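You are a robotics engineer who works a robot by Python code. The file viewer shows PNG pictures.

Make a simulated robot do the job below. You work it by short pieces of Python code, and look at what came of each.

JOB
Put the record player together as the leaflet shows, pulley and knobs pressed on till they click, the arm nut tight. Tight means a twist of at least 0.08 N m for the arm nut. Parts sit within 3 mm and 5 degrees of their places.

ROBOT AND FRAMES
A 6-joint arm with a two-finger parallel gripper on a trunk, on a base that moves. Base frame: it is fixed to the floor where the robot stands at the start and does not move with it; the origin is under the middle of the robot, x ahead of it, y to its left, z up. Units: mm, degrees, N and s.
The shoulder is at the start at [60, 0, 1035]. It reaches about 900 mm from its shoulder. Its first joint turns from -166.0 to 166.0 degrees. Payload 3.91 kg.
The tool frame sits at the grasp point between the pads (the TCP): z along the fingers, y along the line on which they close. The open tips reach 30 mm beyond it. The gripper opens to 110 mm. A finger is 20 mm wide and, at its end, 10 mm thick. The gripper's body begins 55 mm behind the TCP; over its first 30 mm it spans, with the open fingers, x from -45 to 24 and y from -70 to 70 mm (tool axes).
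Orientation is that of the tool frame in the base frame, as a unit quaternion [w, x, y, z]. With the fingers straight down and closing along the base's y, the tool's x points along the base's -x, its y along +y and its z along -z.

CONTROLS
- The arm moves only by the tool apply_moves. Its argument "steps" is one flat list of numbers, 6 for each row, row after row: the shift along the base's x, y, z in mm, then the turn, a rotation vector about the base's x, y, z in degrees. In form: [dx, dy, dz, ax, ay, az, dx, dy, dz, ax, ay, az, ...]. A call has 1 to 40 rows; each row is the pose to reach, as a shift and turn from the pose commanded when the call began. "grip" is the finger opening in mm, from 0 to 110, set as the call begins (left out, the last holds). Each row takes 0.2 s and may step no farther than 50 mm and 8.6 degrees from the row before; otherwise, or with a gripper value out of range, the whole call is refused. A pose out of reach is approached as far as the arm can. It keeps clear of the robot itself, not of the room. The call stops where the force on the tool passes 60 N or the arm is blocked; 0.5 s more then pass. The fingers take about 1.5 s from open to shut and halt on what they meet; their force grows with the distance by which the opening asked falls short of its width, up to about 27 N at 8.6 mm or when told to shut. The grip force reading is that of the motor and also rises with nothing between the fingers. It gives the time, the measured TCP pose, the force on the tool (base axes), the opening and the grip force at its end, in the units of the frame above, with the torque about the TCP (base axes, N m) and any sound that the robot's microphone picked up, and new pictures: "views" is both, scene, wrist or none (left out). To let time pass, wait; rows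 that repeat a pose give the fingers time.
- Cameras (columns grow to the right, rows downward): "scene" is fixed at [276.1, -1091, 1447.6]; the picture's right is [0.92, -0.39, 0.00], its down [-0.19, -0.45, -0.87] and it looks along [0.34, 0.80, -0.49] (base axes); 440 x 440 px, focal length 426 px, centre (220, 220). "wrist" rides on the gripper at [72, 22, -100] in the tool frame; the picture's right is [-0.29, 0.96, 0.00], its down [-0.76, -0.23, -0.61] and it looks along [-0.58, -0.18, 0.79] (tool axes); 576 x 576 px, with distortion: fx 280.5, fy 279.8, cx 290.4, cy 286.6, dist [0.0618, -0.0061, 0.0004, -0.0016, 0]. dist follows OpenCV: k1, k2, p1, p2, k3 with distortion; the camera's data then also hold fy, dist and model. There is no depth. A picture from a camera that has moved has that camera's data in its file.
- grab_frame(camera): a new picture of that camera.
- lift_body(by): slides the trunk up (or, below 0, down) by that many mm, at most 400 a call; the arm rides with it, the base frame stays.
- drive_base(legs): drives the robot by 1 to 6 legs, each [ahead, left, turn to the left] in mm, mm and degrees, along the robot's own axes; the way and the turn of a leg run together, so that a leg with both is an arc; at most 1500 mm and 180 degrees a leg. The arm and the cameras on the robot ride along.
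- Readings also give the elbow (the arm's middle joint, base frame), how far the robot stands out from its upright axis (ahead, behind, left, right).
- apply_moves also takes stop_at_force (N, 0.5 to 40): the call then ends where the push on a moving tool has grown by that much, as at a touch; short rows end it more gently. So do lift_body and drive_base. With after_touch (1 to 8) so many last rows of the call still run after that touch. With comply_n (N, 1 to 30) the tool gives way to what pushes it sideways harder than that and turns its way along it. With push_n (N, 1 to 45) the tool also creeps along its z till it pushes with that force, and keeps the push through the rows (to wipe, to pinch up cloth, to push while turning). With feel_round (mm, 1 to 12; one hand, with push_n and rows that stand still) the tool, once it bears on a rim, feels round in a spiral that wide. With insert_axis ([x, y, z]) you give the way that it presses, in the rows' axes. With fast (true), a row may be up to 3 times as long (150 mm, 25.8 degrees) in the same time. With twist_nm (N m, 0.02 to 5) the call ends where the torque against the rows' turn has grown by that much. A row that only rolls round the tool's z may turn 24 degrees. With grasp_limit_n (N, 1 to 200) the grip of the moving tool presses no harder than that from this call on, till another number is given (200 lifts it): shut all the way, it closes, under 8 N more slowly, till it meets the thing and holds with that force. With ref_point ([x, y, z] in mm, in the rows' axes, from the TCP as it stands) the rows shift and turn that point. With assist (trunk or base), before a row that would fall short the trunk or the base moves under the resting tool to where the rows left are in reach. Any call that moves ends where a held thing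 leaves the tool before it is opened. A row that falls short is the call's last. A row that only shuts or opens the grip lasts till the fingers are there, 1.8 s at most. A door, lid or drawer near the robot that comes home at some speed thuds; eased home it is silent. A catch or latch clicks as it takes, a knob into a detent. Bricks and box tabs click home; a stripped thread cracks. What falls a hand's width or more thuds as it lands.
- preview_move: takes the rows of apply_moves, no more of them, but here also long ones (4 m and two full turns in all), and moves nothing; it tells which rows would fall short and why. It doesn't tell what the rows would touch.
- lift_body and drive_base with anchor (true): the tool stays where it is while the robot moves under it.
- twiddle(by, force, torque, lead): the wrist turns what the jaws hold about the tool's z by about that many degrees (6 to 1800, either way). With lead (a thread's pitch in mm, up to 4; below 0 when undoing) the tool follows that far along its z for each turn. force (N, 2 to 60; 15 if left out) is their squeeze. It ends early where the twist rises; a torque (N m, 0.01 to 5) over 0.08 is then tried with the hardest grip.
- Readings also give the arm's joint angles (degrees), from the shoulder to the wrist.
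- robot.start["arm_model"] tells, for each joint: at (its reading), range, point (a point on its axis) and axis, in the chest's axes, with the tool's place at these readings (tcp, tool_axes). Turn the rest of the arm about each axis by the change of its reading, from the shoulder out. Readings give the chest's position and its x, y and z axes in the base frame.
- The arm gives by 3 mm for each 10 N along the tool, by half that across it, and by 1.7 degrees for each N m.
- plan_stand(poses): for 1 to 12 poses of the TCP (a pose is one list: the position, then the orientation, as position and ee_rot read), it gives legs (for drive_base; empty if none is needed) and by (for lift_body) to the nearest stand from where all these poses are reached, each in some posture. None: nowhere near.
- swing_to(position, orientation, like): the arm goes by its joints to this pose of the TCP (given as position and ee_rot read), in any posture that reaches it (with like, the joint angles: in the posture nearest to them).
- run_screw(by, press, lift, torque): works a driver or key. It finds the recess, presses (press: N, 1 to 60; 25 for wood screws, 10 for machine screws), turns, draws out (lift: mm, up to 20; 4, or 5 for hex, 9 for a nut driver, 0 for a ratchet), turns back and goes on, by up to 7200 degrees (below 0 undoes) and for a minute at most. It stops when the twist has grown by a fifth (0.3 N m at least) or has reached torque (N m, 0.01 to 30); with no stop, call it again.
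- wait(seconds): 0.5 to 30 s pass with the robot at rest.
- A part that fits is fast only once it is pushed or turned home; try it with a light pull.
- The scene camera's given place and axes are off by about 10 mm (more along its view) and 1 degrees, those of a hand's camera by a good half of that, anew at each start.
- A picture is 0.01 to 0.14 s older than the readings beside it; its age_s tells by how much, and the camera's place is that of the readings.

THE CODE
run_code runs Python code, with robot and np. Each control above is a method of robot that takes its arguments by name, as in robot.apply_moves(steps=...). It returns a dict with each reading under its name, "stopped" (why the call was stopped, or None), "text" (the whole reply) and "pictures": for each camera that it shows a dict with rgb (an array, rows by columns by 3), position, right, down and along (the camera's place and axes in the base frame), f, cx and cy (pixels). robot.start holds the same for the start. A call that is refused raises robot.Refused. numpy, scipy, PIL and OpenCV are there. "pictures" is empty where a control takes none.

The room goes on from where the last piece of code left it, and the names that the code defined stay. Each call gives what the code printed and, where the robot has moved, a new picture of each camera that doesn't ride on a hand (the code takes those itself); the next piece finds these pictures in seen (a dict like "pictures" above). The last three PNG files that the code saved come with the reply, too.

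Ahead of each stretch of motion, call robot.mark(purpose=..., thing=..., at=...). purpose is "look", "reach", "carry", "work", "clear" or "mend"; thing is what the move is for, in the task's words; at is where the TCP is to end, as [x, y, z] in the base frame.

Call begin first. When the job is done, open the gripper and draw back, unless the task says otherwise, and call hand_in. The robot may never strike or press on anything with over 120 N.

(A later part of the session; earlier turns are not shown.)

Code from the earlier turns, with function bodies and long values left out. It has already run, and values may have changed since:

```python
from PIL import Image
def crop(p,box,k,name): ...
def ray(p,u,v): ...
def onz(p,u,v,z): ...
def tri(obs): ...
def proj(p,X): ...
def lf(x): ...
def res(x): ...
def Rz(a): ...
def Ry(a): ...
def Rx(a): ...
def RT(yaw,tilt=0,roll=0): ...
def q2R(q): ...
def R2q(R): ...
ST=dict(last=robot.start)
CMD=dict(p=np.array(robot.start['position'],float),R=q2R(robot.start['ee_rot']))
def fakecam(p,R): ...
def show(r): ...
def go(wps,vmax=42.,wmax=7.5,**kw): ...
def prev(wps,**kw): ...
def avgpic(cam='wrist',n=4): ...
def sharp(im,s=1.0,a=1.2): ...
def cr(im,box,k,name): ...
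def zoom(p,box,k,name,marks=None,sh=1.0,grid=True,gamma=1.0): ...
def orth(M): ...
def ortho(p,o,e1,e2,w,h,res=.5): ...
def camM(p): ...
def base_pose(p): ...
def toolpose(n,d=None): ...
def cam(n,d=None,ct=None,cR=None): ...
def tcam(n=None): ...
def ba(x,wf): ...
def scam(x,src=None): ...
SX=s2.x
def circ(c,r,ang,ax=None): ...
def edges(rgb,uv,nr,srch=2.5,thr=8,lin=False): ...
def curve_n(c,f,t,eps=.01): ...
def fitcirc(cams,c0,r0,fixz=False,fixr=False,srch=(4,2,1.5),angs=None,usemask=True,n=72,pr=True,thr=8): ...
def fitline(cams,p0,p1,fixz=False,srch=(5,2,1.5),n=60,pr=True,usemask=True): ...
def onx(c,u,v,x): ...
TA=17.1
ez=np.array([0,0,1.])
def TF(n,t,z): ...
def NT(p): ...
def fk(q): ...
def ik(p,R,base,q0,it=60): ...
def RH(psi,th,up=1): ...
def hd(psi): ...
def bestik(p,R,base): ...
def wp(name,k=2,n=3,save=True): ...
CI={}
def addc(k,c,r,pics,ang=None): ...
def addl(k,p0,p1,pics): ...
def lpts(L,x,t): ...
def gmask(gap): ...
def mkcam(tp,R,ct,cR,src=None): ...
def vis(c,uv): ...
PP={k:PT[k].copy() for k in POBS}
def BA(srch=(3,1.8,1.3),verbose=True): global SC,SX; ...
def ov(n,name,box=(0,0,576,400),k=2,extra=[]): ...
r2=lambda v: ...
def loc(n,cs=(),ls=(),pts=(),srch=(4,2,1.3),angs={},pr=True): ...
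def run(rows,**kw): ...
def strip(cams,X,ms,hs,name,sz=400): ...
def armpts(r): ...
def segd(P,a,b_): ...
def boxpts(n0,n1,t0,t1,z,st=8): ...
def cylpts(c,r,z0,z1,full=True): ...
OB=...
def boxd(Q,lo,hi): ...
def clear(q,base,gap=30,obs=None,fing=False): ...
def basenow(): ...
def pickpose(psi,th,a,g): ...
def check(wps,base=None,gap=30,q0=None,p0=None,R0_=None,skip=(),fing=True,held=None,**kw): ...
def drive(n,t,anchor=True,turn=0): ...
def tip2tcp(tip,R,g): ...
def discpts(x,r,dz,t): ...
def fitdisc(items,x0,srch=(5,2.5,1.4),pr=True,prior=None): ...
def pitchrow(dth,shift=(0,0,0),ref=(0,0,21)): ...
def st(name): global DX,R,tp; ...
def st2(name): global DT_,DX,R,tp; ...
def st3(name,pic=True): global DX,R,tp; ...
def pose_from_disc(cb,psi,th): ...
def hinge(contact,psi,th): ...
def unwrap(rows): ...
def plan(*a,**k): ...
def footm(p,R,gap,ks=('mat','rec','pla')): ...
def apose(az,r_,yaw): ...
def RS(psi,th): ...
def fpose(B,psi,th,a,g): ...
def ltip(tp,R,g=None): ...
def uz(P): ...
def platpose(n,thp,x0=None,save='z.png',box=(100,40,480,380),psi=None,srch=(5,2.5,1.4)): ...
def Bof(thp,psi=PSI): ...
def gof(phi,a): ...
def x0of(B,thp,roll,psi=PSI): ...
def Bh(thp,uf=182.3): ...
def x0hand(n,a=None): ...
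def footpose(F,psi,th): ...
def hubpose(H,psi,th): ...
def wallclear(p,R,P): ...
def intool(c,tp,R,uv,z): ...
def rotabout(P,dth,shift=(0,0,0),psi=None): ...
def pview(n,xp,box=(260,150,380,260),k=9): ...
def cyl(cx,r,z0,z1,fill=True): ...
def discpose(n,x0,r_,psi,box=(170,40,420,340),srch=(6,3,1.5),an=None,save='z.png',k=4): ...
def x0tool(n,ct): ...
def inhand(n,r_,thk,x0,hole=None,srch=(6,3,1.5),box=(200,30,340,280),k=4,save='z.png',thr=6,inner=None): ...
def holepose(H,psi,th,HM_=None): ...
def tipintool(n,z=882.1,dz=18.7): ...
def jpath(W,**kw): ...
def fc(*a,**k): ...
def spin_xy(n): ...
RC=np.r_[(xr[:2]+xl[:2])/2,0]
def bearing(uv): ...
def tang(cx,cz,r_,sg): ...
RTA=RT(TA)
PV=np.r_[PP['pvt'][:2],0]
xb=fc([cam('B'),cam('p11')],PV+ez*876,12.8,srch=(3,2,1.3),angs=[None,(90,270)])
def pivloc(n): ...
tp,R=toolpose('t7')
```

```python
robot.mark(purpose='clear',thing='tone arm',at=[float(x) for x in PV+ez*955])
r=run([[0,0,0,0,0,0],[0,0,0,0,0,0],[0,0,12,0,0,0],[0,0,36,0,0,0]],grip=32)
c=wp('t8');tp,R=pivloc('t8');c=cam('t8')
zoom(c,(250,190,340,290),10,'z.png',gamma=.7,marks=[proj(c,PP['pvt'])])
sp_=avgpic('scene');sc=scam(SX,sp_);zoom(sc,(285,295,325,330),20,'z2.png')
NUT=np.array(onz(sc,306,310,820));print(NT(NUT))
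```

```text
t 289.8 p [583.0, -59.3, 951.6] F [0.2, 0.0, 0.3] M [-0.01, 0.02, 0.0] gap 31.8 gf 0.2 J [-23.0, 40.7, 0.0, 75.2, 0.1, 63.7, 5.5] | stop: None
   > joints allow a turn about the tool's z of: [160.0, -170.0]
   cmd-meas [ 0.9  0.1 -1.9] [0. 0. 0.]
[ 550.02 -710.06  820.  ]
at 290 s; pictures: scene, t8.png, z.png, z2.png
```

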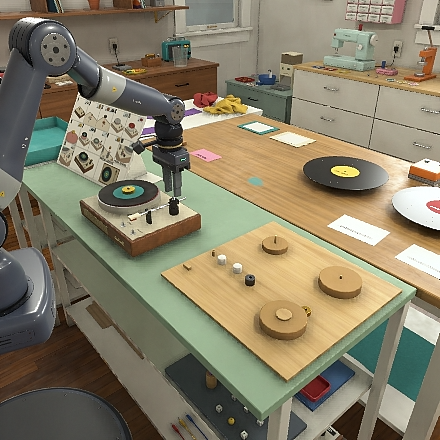

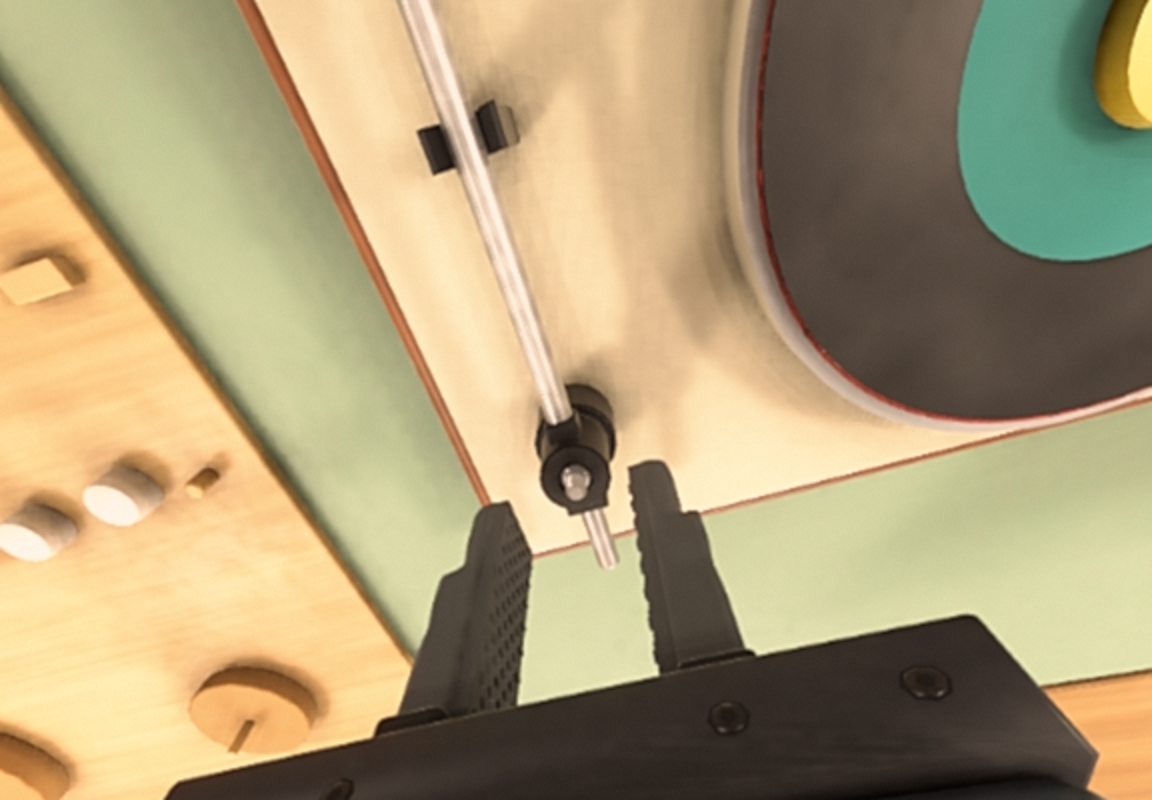

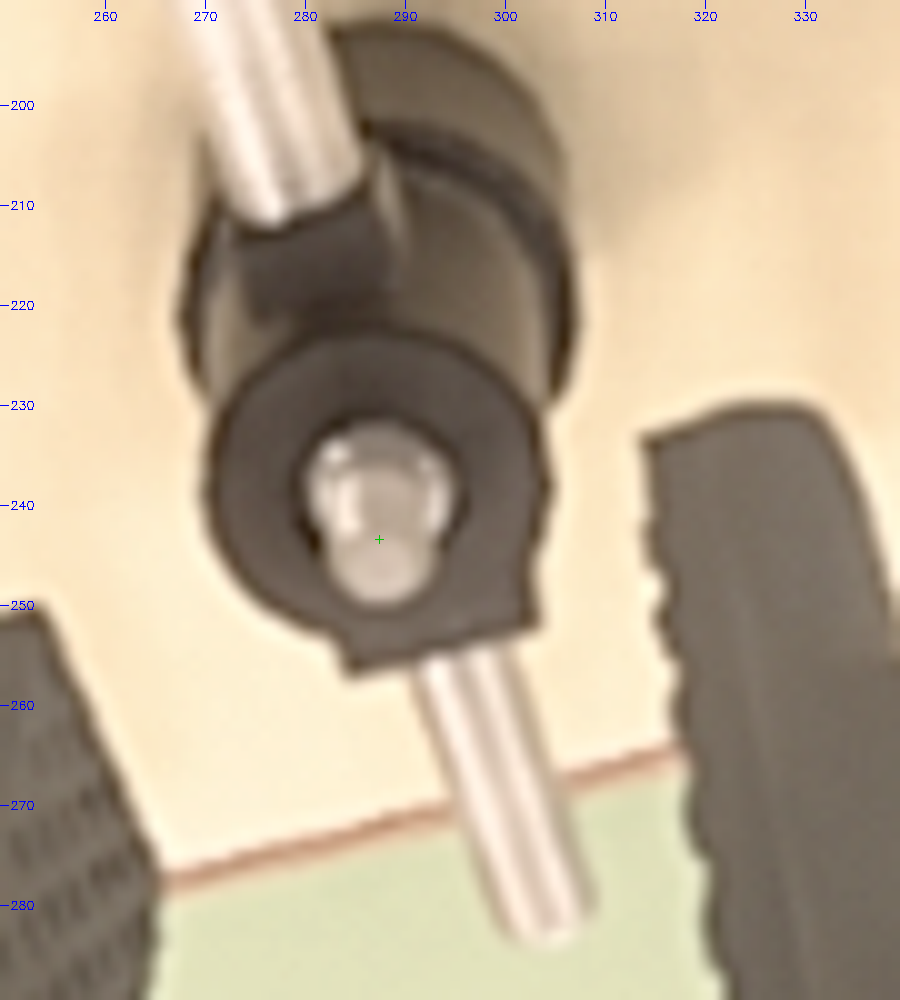

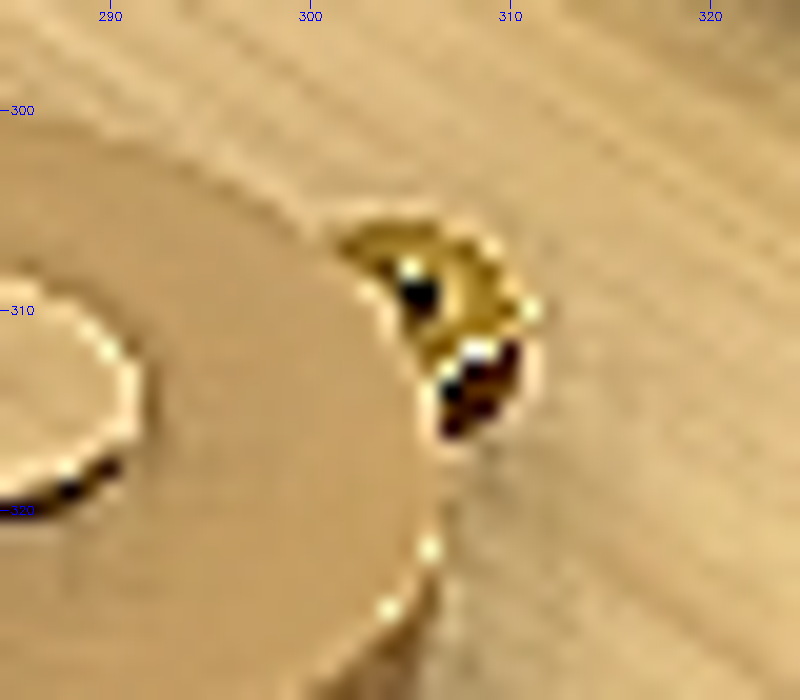

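```python
xt=fc([c],np.r_[xb[:2],899.5],10.65,fixr=True,srch=(3,1.5),angs=[(60,330)]);HUBT=xt.copy()
print('stud top',np.array(onz(c,287.6,245,908.5)),np.array(onz(c,287.6,245,910)),'stub end',NT(np.array(onz(c,304.5,282.5,892))))
NUT=np.array(onz(sc,305.4,309.2,821));print(NT(NUT),NT(RC))
OB['tonearm']=np.vstack([cyl(PV,11,877,900),cyl(PV,3.5,900,910)]+[TF(n_,-229+dt,892+dz)[None] for n_ in np.arange(397,581,4) for dt,dz in((0,3.5),(3.5,0),(-3.5,0))]+[TF(n_,-229+dt,z)[None] for n_ in np.arange(397,431,4) for dt in(-7,0,7) for z in(886,897)])
RN=RT(TA-10);N0=NUT*[1,1,0]+hd(-10)*3
W=[(TF(541,-300,955),None),(TF(548,-560,915),RT(TA-7)),(N0+TF(0,15,885),RN),(N0+ez*872,RN)]
check(W,gap=32);prev(W)
robot.mark(purpose='reach',thing='arm nut',at=[float(x) for x in N0+ez*841])
r=go(W)
c=wp('n1');tp,R=toolpose('n1');c=cam('n1')
zoom(c,(230,170,350,290),8,'z.png',gamma=.8);
```

```text
c [580.77, -60.24, 906.27] dia 21.30 med 0.15 [71]
stud top [583.9  -59.99 908.5 ] [583.06 -60.   910.  ] stub end [ 582.66 -228.65  892.  ]
[ 550.05 -708.24  821.  ] [ 491.58 -696.88    0.  ]
13 rows, ik err 0.0, max dq 10 end q [ 23.  74.  27.   0.  80. -30.] {'pivot': (12.2, 'fing', 0), 'board': (33.6, 'fing', 12), 'recstand': (12.3, 'fing', 12), 'tonearm': (11.2, 'fing', 0)}
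every row is in reach
t 293.6 p [738.2, -514.3, 871.6] F [-0.4, -0.3, 0.2] M [-0.04, 0.0, 0.01] gap 31.8 gf 0.0 J [22.8, 73.4, 0.0, 26.9, 0.3, 79.7, -29.7] | stop: None
   > joints allow a turn about the tool's z of: [200.0, -140.0]
   cmd-meas [-1.24 -0.52  0.4 ] [-0.24  0.1  -0.35]
at 294 s; pictures: scene, n1.png, z.png
```

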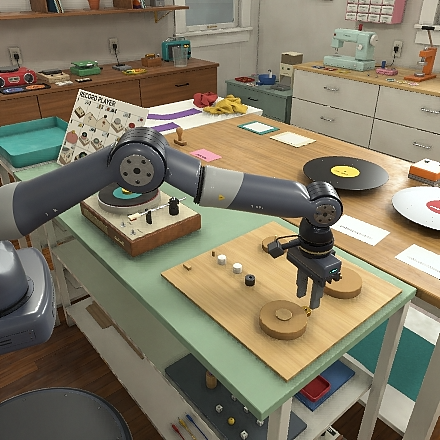

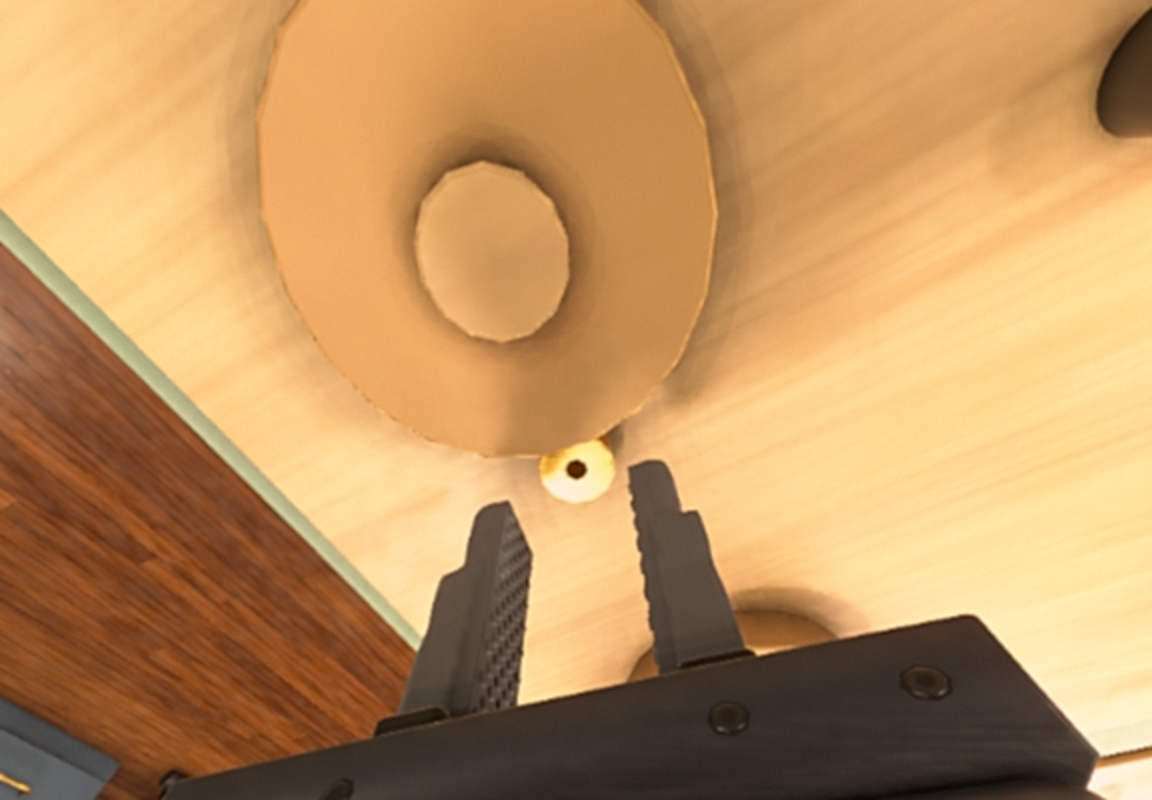

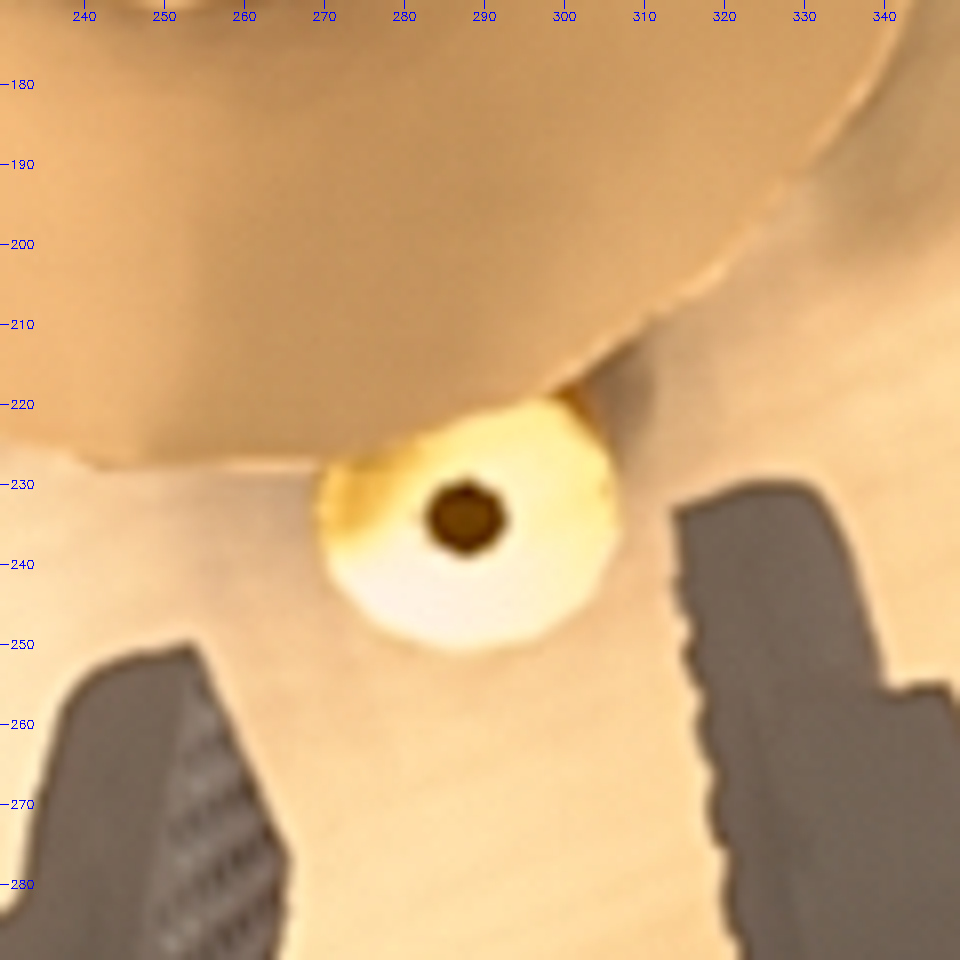

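```python
xn,e=tri([(c,287.8,234.3),(sc,305.4,309.2)]);print(NT(xn),e)
c1=cam('p1');zoom(c1,(95,20,140,75),14,'z2.png',gamma=.6,marks=[proj(c1,circ(np.r_[np.array(onz(c,287.8,234.3,z_))[:2],zz],11.5,np.arange(0,361,10))) for z_ in(820,) for zz in(808.4,820)])
xs=fc([c],RC+ez*829.7,50,fixz=True,srch=(6,3,1.5));print(NT(xs[:3]))
for z_ in(818,820,822):
    xo=fc([c],np.array(onz(c,287.8,234.3,z_)),11.5,fixz=True,srch=(3,1.5),angs=[(-100,110)],pr=False);xi=fc([c],xo[:3],3,fixz=True,srch=(2,1.3),pr=False)
    print(z_,NT(xi[:3]),2*xo[3],2*xi[3],np.linalg.norm(xi[:2]-xs[:2])-xs[3],R.T@(xi[:3]-tp))
ct=cam('t8');o,d=ray(ct,*proj(ct,xt[:3])[0]);k=((xb[:2]-o[:2])@d[:2])/(d[:2]@d[:2]);print('hub top',o+k*d, 10.65*k/np.linalg.norm(xt[:3]-o)*2)
```

```text
[ 551.81 -707.24  819.45] [0.25, 0.25]
c [675.28, -521.46, 829.7] dia 98.59 med 0.37 [48]
[ 492.1  -696.97  829.7 ]
818 [ 552.74 -707.75  818.  ] 23.47991383623272 6.243161731373475 12.298390036433794 [ 1.36  0.16 53.98]
820 [ 551.83 -707.3   820.  ] 23.185472398014277 6.164874906484294 11.3266929750948 [ 2.33  0.46 51.98]
822 [ 550.93 -706.84  822.  ] 22.891350865264393 6.086585645688538 10.356432918749377 [ 3.29  0.77 49.98]
hub top [583.28 -60.22 901.53] 21.973106058263465
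at 294 s; pictures: z2.png
```

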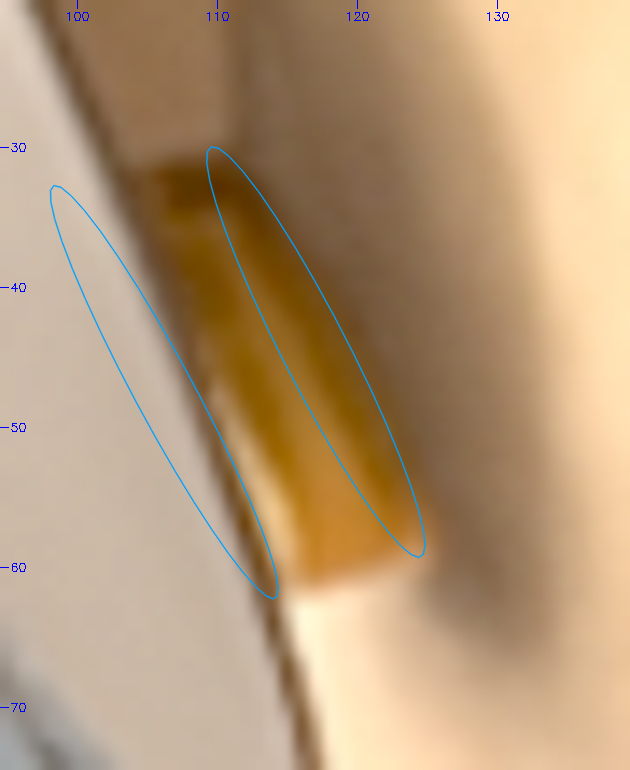

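```python
NUT=np.array(onz(c,287.8,234.3,819.2))
d=NUT*[1,1,0]+hd(-10)*1.0+ez*841.5-tp;print(d)
r=run([np.r_[d*[k,k,0]+ez*d[2]*j,0,0,0] for k,j in[(.5,.2),(.6,.4),(.6,.6),(.6,.8),(.6,.93),(.6,1)]],stop_at_force=3)
c=wp('n2',save=False);tp,R=toolpose('n2');c=cam('n2')
xi=fc([c],NUT,3.1,fixz=True,srch=(5,2,1.3));print(R.T@(xi[:3]-tp),tp)
P2,e=tri([(cam('n1'),287.8,234.3),(c,*proj(c,xi[:3])[0])]);print(P2,e)
zoom(c,(230,190,350,310),8,'z.png',gamma=.8,marks=[proj(c,circ(xi[:3],xi[3],np.arange(0,361,10)))]);
```

```text
[ -0.93   0.49 -30.48]
t 295.3 p [736.7, -513.9, 841.1] F [-0.3, -0.5, -1.0] M [0.03, -0.02, 0.0] gap 31.8 gf 0.1 J [22.8, 75.8, 0.0, 27.3, 0.3, 76.9, -29.8] | stop: None
   > joints allow a turn about the tool's z of: [200.0, -140.0]
   cmd-meas [-0.3  -0.63  0.42] [-0.24  0.1  -0.35]
c [734.92, -513.01, 819.2] dia 6.25 med 0.04 [72]
[ 2.05  1.23 22.09] [ 737.06 -514.07  841.29]
[ 739.71 -514.11  811.4 ] [0.34, 0.34]
at 295 s; pictures: scene, z.png
```

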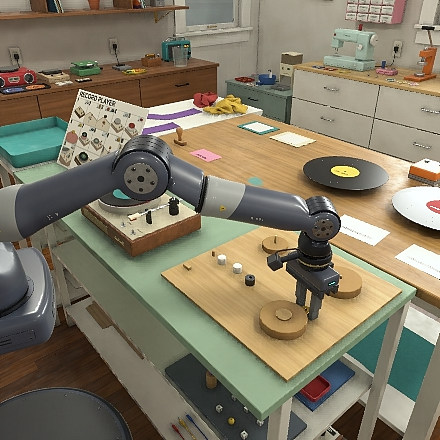

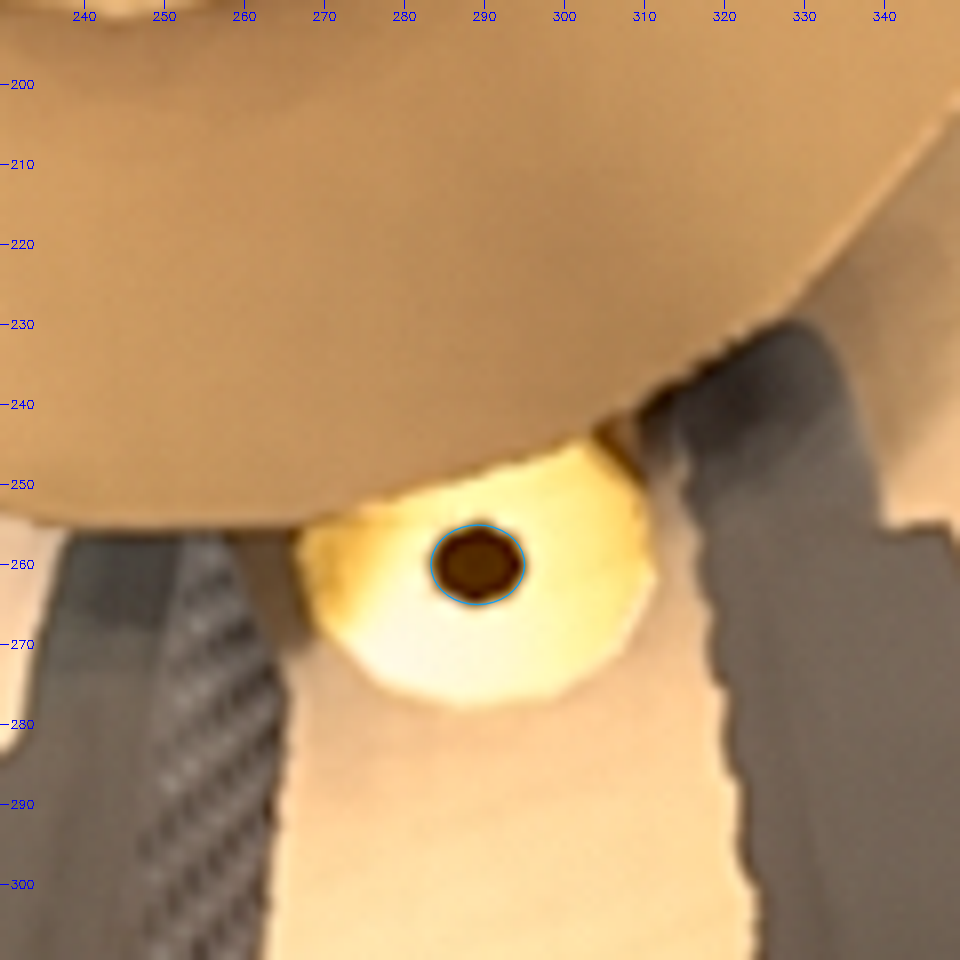

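```python
r=run([np.r_[R@[1.5,1.0,0],0,0,0]],stop_at_force=3)
r=run([[0,0,0,0,0,0]],grip=0)
c=wp('n3',save=False);tp,R=toolpose('n3');c=cam('n3')
xi=fc([c],NUT,3.1,fixz=True,srch=(5,2,1.3));hN=R.T@(xi[:3]-tp);print(hN,tp)
zoom(c,(230,190,350,310),8,'z.png',gamma=.8,marks=[proj(c,circ(xi[:3],xi[3],np.arange(0,361,10)))]);
```

```text
t 296.0 p [735.5, -513.7, 841.1] F [-0.4, -0.3, -0.4] M [0.01, 0.03, 0.02] gap 31.8 gf 0.1 J [22.8, 75.4, 0.0, 28.3, 0.3, 76.4, -29.8] | stop: None
   > joints allow a turn about the tool's z of: [200.0, -140.0]
   cmd-meas [-0.72 -0.03  0.42] [-0.35  0.09 -0.35]
t 296.5 p [734.2, -515.9, 841.7] F [-0.3, -0.3, 0.0] M [0.02, 0.03, 0.0] gap 21.5 gf 26.8 J [22.9, 75.4, 0.0, 28.3, 0.3, 76.4, -29.8] | stop: None
   > mean force: [0.39, -0.02, -0.1]
   > joints allow a turn about the tool's z of: [200.0, -140.0]
   cmd-meas [ 0.58  2.17 -0.18] [-0.34 -0.02 -0.35]
c [735.21, -514.67, 819.2] dia 6.26 med 0.06 [72]
[-0.63  0.07 22.6 ] [ 734.6  -514.97  841.8 ]
at 297 s; pictures: scene, z.png
```

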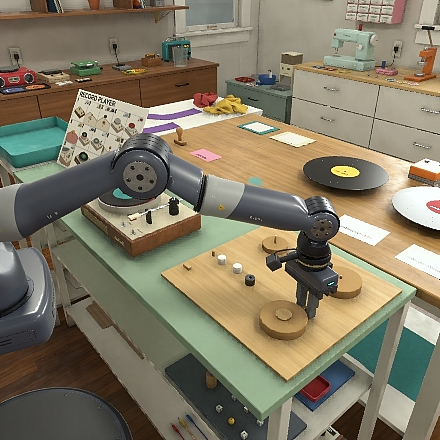

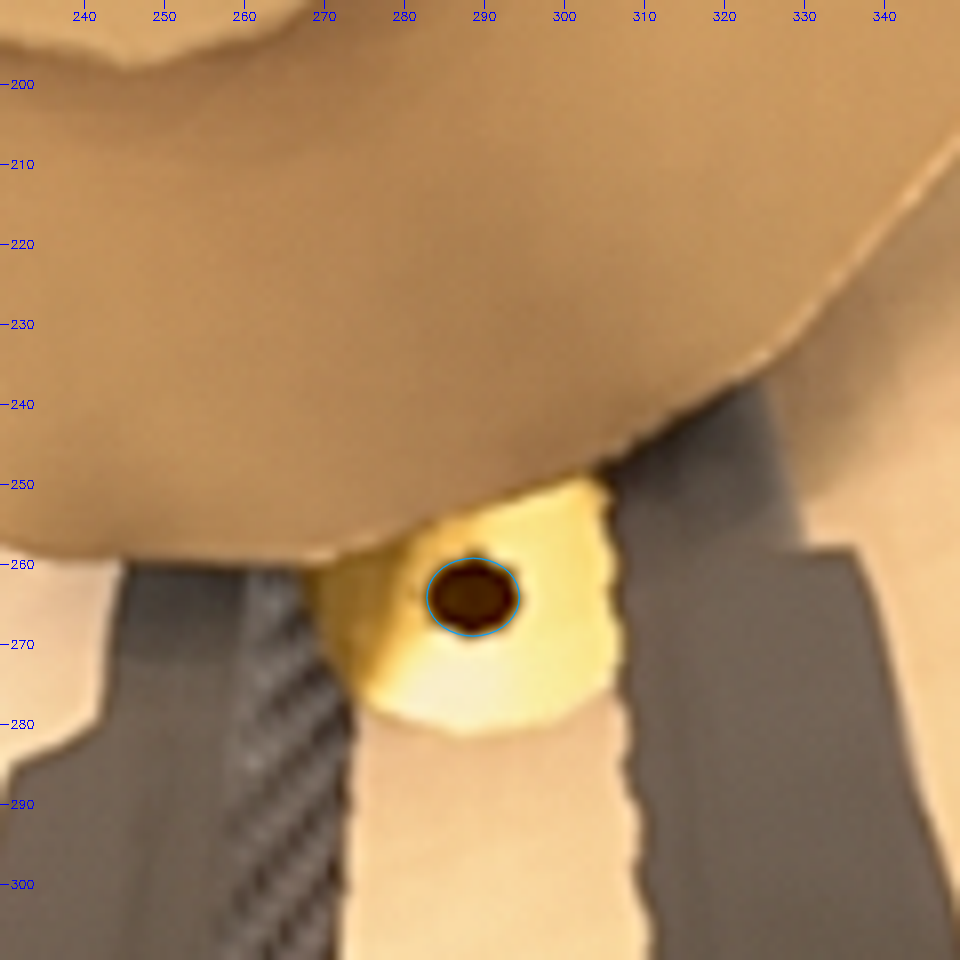

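```python
PV=np.r_[xb[:2],0]
robot.mark(purpose='carry',thing='arm nut',at=[float(x) for x in PV+ez*942])
W=[(CMD['p']+hd(-10)*3+ez*28,None),(TF(550,-650,900),None),(TF(543,-350,962),RTA),(PV+TF(0,-25,962),RTA),(PV+ez*947-RTA@[hN[0],hN[1],0],RTA)]
check(W,gap=22,vmax=38)
r=go(W,vmax=38)
c=wp('n4');tp,R=pivloc('n4');c=cam('n4')
xi=fc([c],tp+R@hN,3.1,fixz=True,srch=(3,1.3));print(R.T@(xi[:3]-tp),'nut-pivot',tp+R@(hN+[0,0,10.8])-np.r_[PV[:2],909.6])
zoom(c,(240,180,350,300),8,'z.png',gamma=.8,marks=[proj(c,circ(xi[:3],xi[3],np.arange(0,361,10))),proj(c,circ(PV+ez*901.5,11,np.arange(0,361,10))),proj(c,circ(CI['pvb']['x'][:3],CI['pvb']['x'][3],np.arange(0,361,10)))]);
```

```text
15 rows, ik err 0.0, max dq 8 end q [-23.  41.  75.   0.  63.   6.] {'pivot': (8.0, 'fing', 14), 'table': (29.9, 'fing', 0), 'board': (21.8, 'fing', 0), 'recstand': (2.5, 'fing', 0), 'tonearm': (7.0, 'fing', 14)}
t 300.6 p [585.6, -60.9, 946.9] F [0.0, -0.6, -0.6] M [0.01, -0.03, 0.01] gap 21.4 gf 27.0 J [-22.9, 41.2, 0.0, 75.1, 0.1, 63.6, 6.3] | stop: None
   > joints allow a turn about the tool's z of: [160.0, -170.0]
   cmd-meas [-2.9   0.71  0.1 ] [-0.11 -0.02  0.08]
c [585.42, -60.05, 925.0] dia 6.26 med 0.05 [72]
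[-0.67  0.09 22.6 ] nut-pivot [ 2.11 -0.12  4.6 ]
at 301 s; pictures: scene, n4.png, z.png
```

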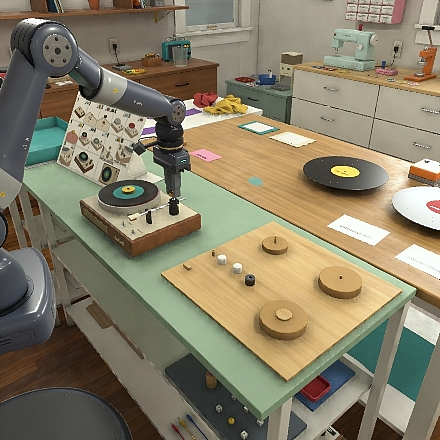

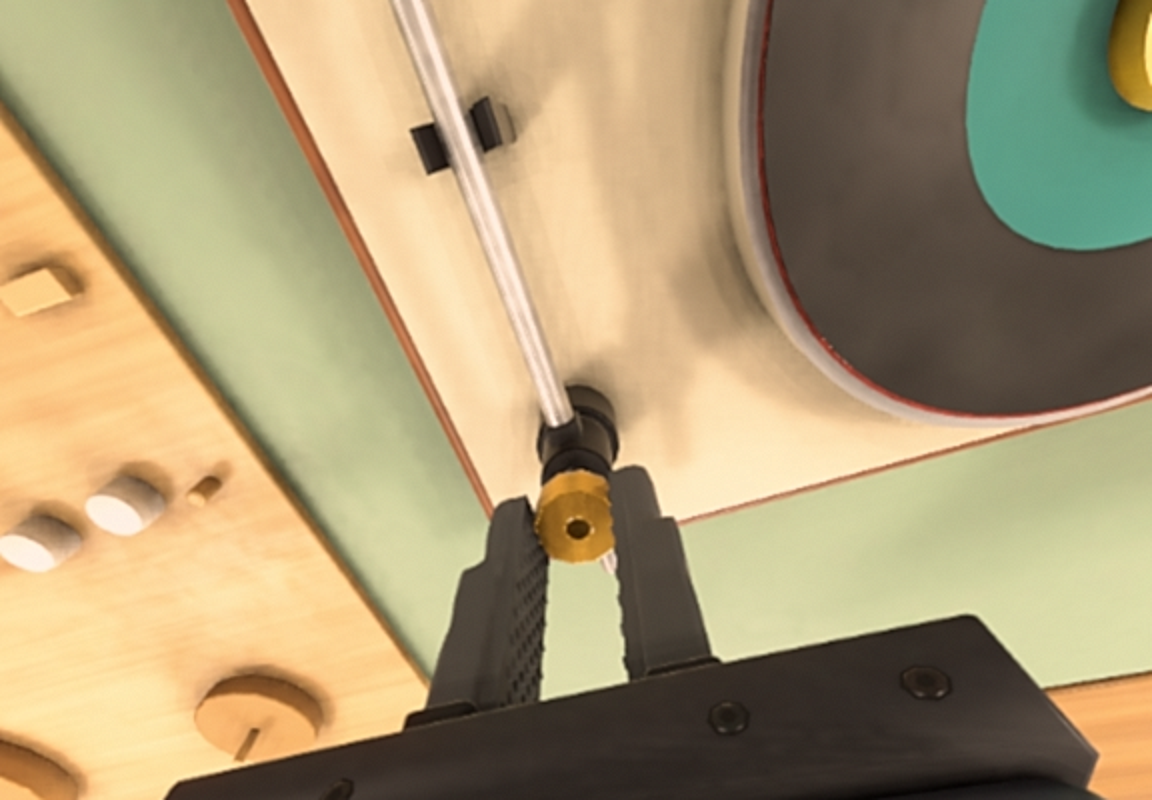

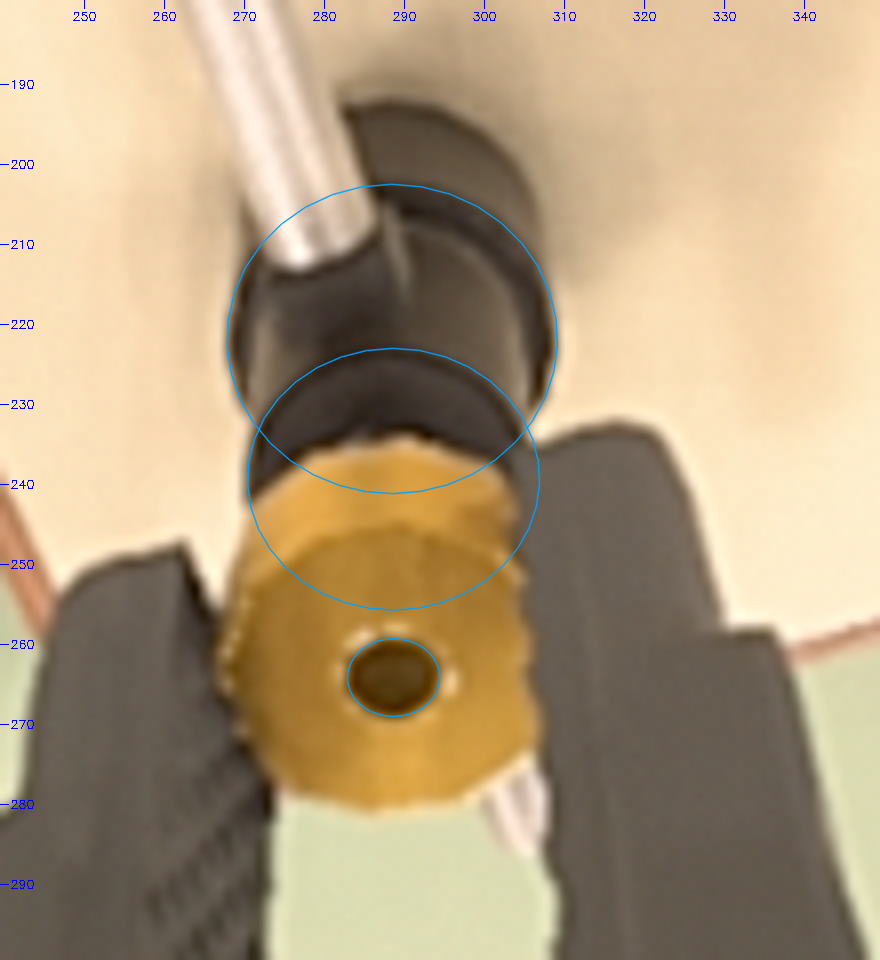

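```python
pe=intool(c,tp,R,(288.3,234.4),33.4);print(pe,np.hypot(*(pe[:2]-hN[:2])), np.hypot(*(intool(c,tp,R,(288.3,245.3),22.6)[:2]-hN[:2])),np.hypot(*(intool(c,tp,R,(288.3,281),22.6)[:2]-hN[:2])))
r=run([[-1.8,.1,-3,0,0,0]])
c=wp('n5',save=False);tp,R=pivloc('n5');print('nut-pivot',tp+R@(hN+[0,0,10.8])-np.r_[PV[:2],909.6])
```

```text
[11.19  3.58 33.4 ] 12.32632636746457 11.6019648763971 11.313793995049911
t 301.1 p [582.3, -61.6, 944.3] F [0.7, 0.2, -1.2] M [0.0, -0.03, -0.01] gap 21.4 gf 27.1 J [-22.9, 41.1, 0.0, 75.8, 0.1, 62.9, 6.2] | stop: None
   > joints allow a turn about the tool's z of: [160.0, -170.0]
   cmd-meas [-1.4   1.51 -0.3 ] [-0.13  0.1   0.08]
nut-pivot [ 0.06 -1.29  1.76]
at 301 s; pictures: scene
```

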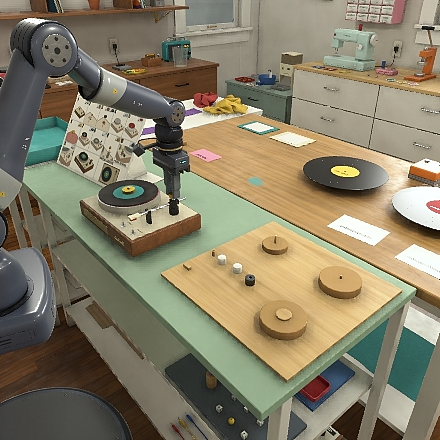

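```python
hN=np.array([0,.2,21.4])
r=run([[.5,1.1,-.7,0,0,0]])
c=wp('n6',save=False);tp,R=pivloc('n6');e=tp+R@(hN+[0,0,12])-np.r_[PV[:2],909.6];print('nut-pivot',e)
```

```text
t 301.6 p [583.3, -58.8, 942.8] F [-0.2, 0.1, 0.1] M [-0.03, 0.03, 0.04] gap 21.4 gf 27.1 J [-23.1, 41.3, 0.0, 75.6, 0.1, 63.0, 6.5] | stop: None
   > joints allow a turn about the tool's z of: [160.0, -170.0]
   cmd-meas [-1.9  -0.19  0.5 ] [0.   0.   0.08]
nut-pivot [-0.37  0.65  0.85]
at 302 s; pictures: scene
```

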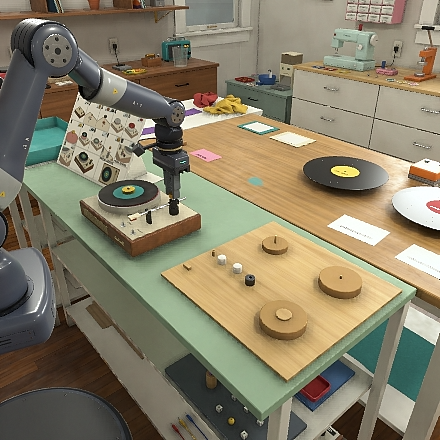

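```python
r=run([[.25,-.35,-z,0,0,0] for z in(.7,1.7,3,4.5,6)],stop_at_force=4)
c=wp('n7',save=False);tp,R=pivloc('n7');e=tp+R@(hN+[0,0,12])-np.r_[PV[:2],909.6];print('nut-pivot',e)
zoom(cam('n7'),(240,180,350,300),8,'z.png',gamma=.8);
```

```text
t 303.1 p [583.2, -59.2, 939.5] F [2.3, -0.7, -0.6] M [-0.05, -0.02, 0.02] gap 21.4 gf 27.2 J [-23.1, 41.5, 0.0, 75.9, 0.0, 62.4, 6.5] | stop: stopped in row 5: the force on the tool changed by as much as was asked; the commanded pose now lies on the row's line, as far along as the tool got
   > joints allow a turn about the tool's z of: [160.0, -170.0]
   > stopped in row 5: the force on the tool changed by as much as was asked; the commanded pose now lies on the row's line, as far along as the tool got
   cmd-meas [-1.55 -0.14 -0.01] [-0.02  0.11  0.08]
nut-pivot [-0.71 -0.01 -2.93]
at 303 s; pictures: scene, z.png
```

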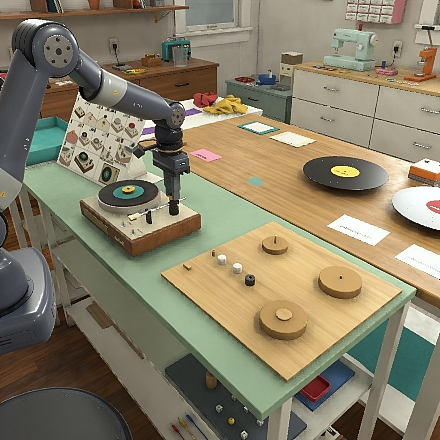

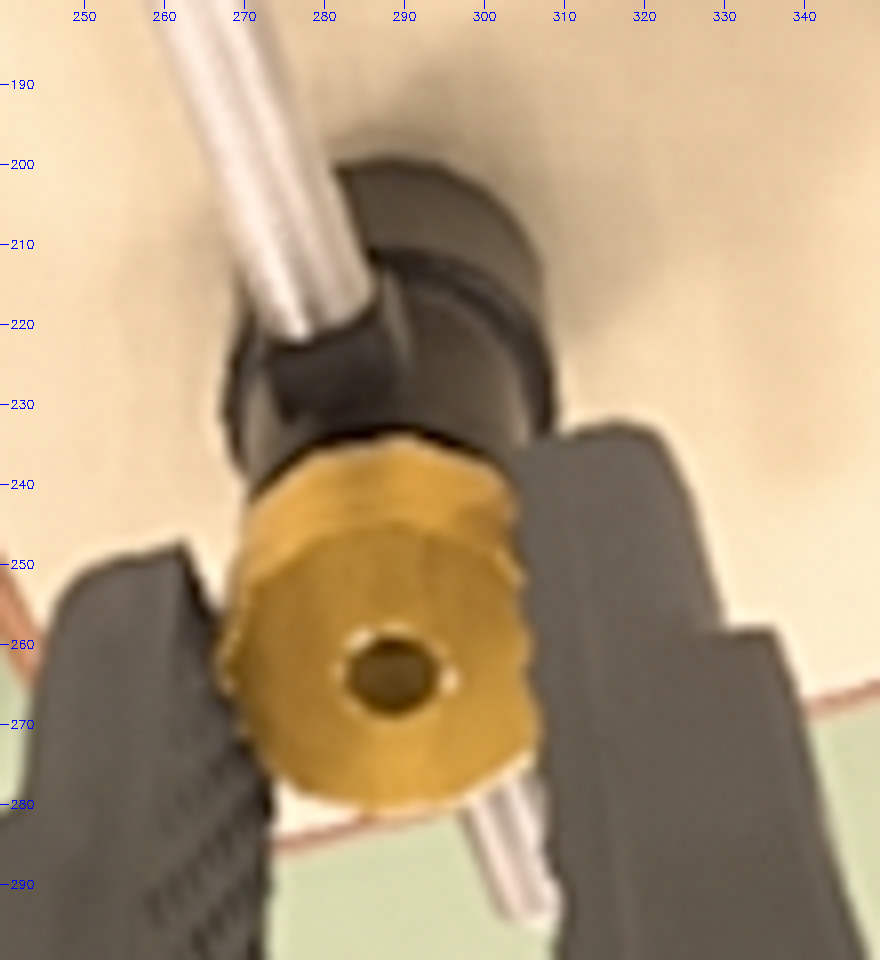

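```python
robot.mark(purpose='work',thing='arm nut (screw it tight)',at=[float(x) for x in PV+ez*935])
r=run([[.5,-.1,0,0,0,-a] for a in(12,32,54,76,98,120,135)],push_n=5,twist_nm=0.15)
c=wp('n8');tp,R=toolpose('n8');print(tp+R@(hN+[0,0,12]))
```

```text
t 305.0 p [583.7, -58.7, 939.2] F [1.5, -2.0, 5.7] M [-0.02, 0.02, 0.01] gap 21.4 gf 26.7 J [-23.1, 41.7, 0.0, 75.7, 0.0, 62.5, 141.5] | stop: None
   > joints allow a turn about the tool's z of: [30.0, -310.0]
   cmd-meas [0. 0. 0.] [0. 0. 0.]
[584.46 -59.08 905.82]
at 305 s; pictures: scene, n8.png
```

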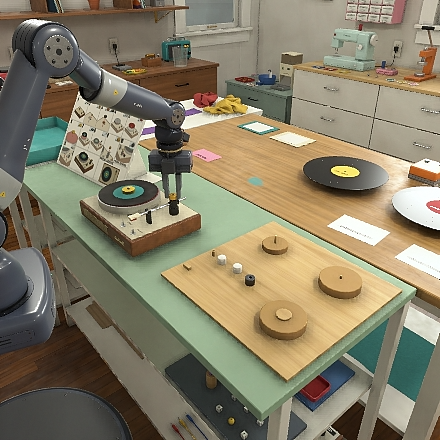

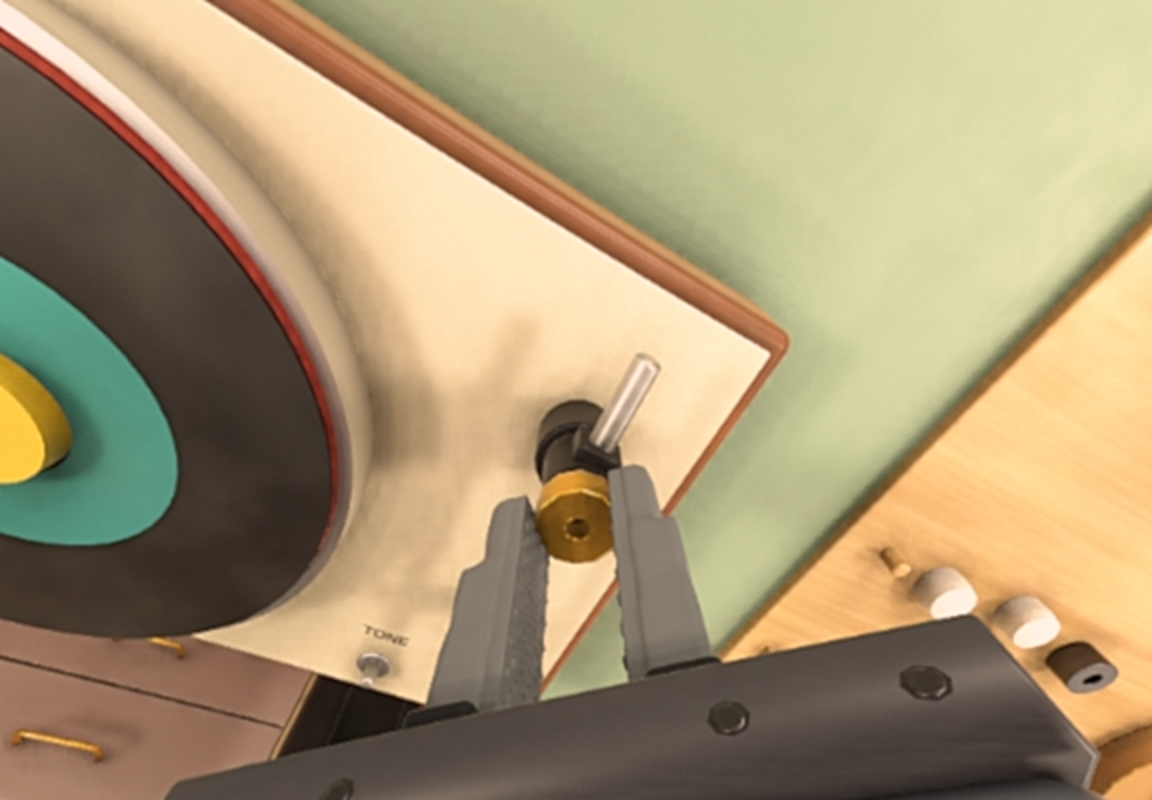

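```python
def sync(r):
    ST['last']=r;CMD['p']=np.array(r['position']);CMD['R']=q2R(r['ee_rot']);show(r)
r=robot.twiddle(by=360,force=15,torque=0.13,lead=1.25);sync(r)
c=wp('n9');tp,R=toolpose('n9');c=cam('n9');print(tp)
zoom(c,(240,180,350,300),8,'z.png',gamma=.8);
```

```text
t 328.4 p [581.9, -59.7, 937.3] F [-0.1, 0.5, -1.0] M [0.05, -0.01, 0.03] gap 34.7 gf 0.0 J [-23.0, 42.1, 0.0, 75.3, 0.0, 63.0, 141.4] | stop: None
   > mean force: [0.35, 0.04, 0.04]
   > fingers rolled: 360.0
   > strokes: 3
[583.62 -59.81 937.65]
at 328 s; pictures: scene, n9.png, z.png
```

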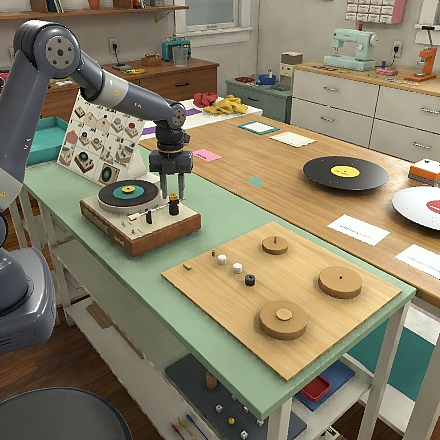

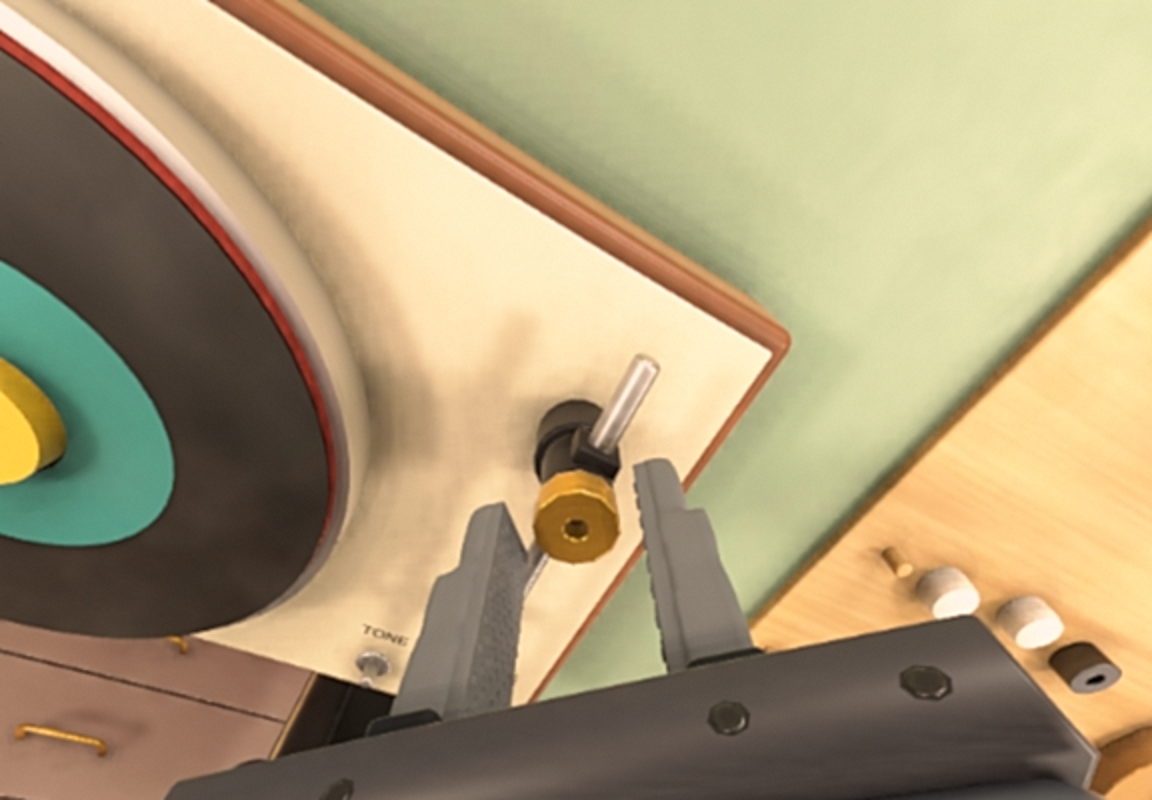

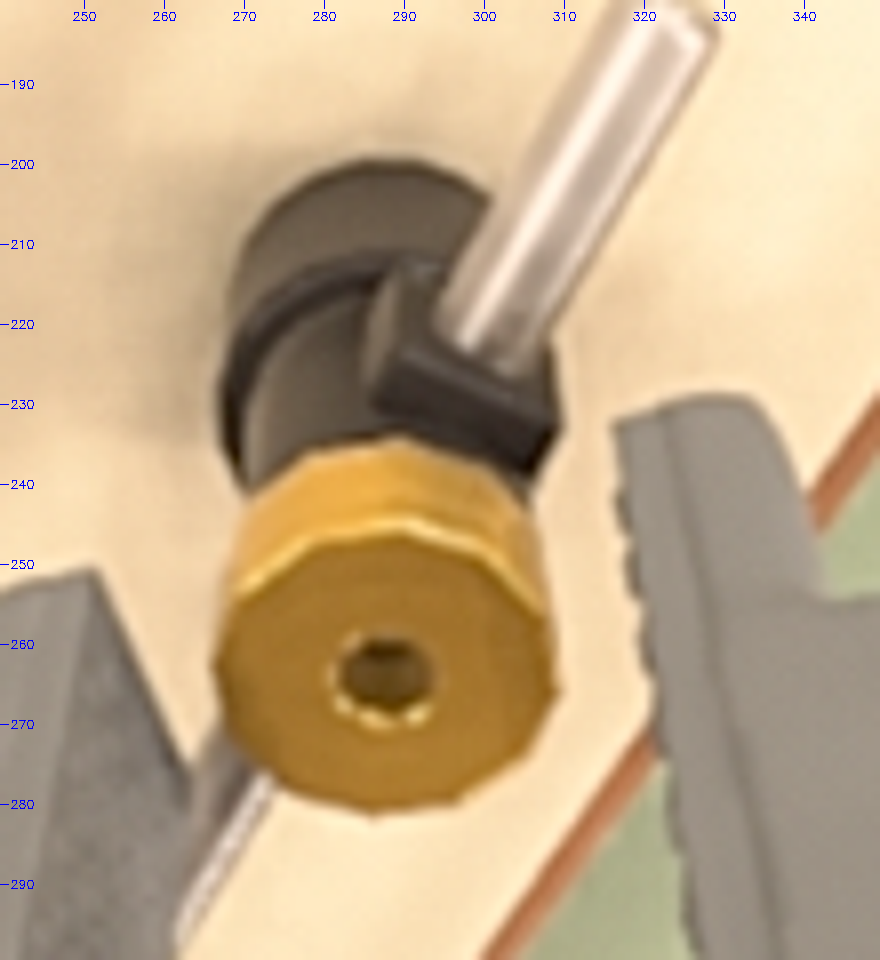

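```python
def nutz(n):
    c=cam(n);tp,R=toolpose(n);a0=np.degrees(np.arctan2(*(c['position']-PV)[[1,0]]))
    b0=fc([c],PV+ez*857.5,13.6,fixz=True,fixr=True,srch=(3,1.5),angs=[(a0-70,a0+20)],pr=False)
    xi=fc([c],tp+R@hN,3.1,fixz=True,srch=(3,1.3),pr=False)
    o,d=ray(c,*proj(c,xi[:3])[0]);k=((b0[:2]-o[:2])@d[:2])/(d[:2]@d[:2]);P=o+k*d
    print(n,'nut top',r2(P),'base',r2(b0[:2]),'hole px',r2(proj(c,xi[:3])[0]));return P
for n in('n7','n8','n9'): nutz(n)
ims=[zoom(cam(n),(260,190,320,290),9,None,gamma=.7) for n in('n8','n9')];Image.fromarray(np.hstack(ims)).save('z.png')
```

```text
n7 nut top [583.13, -59.89, 917.51] base [583.13, -59.86] hole px [288.67, 264.14]
n8 nut top [584.25, -59.34, 916.77] base [584.15, -59.24] hole px [288.66, 263.86]
n9 nut top [583.3, -59.84, 915.75] base [583.21, -59.75] hole px [287.87, 264.14]
at 328 s; pictures: z.png
```

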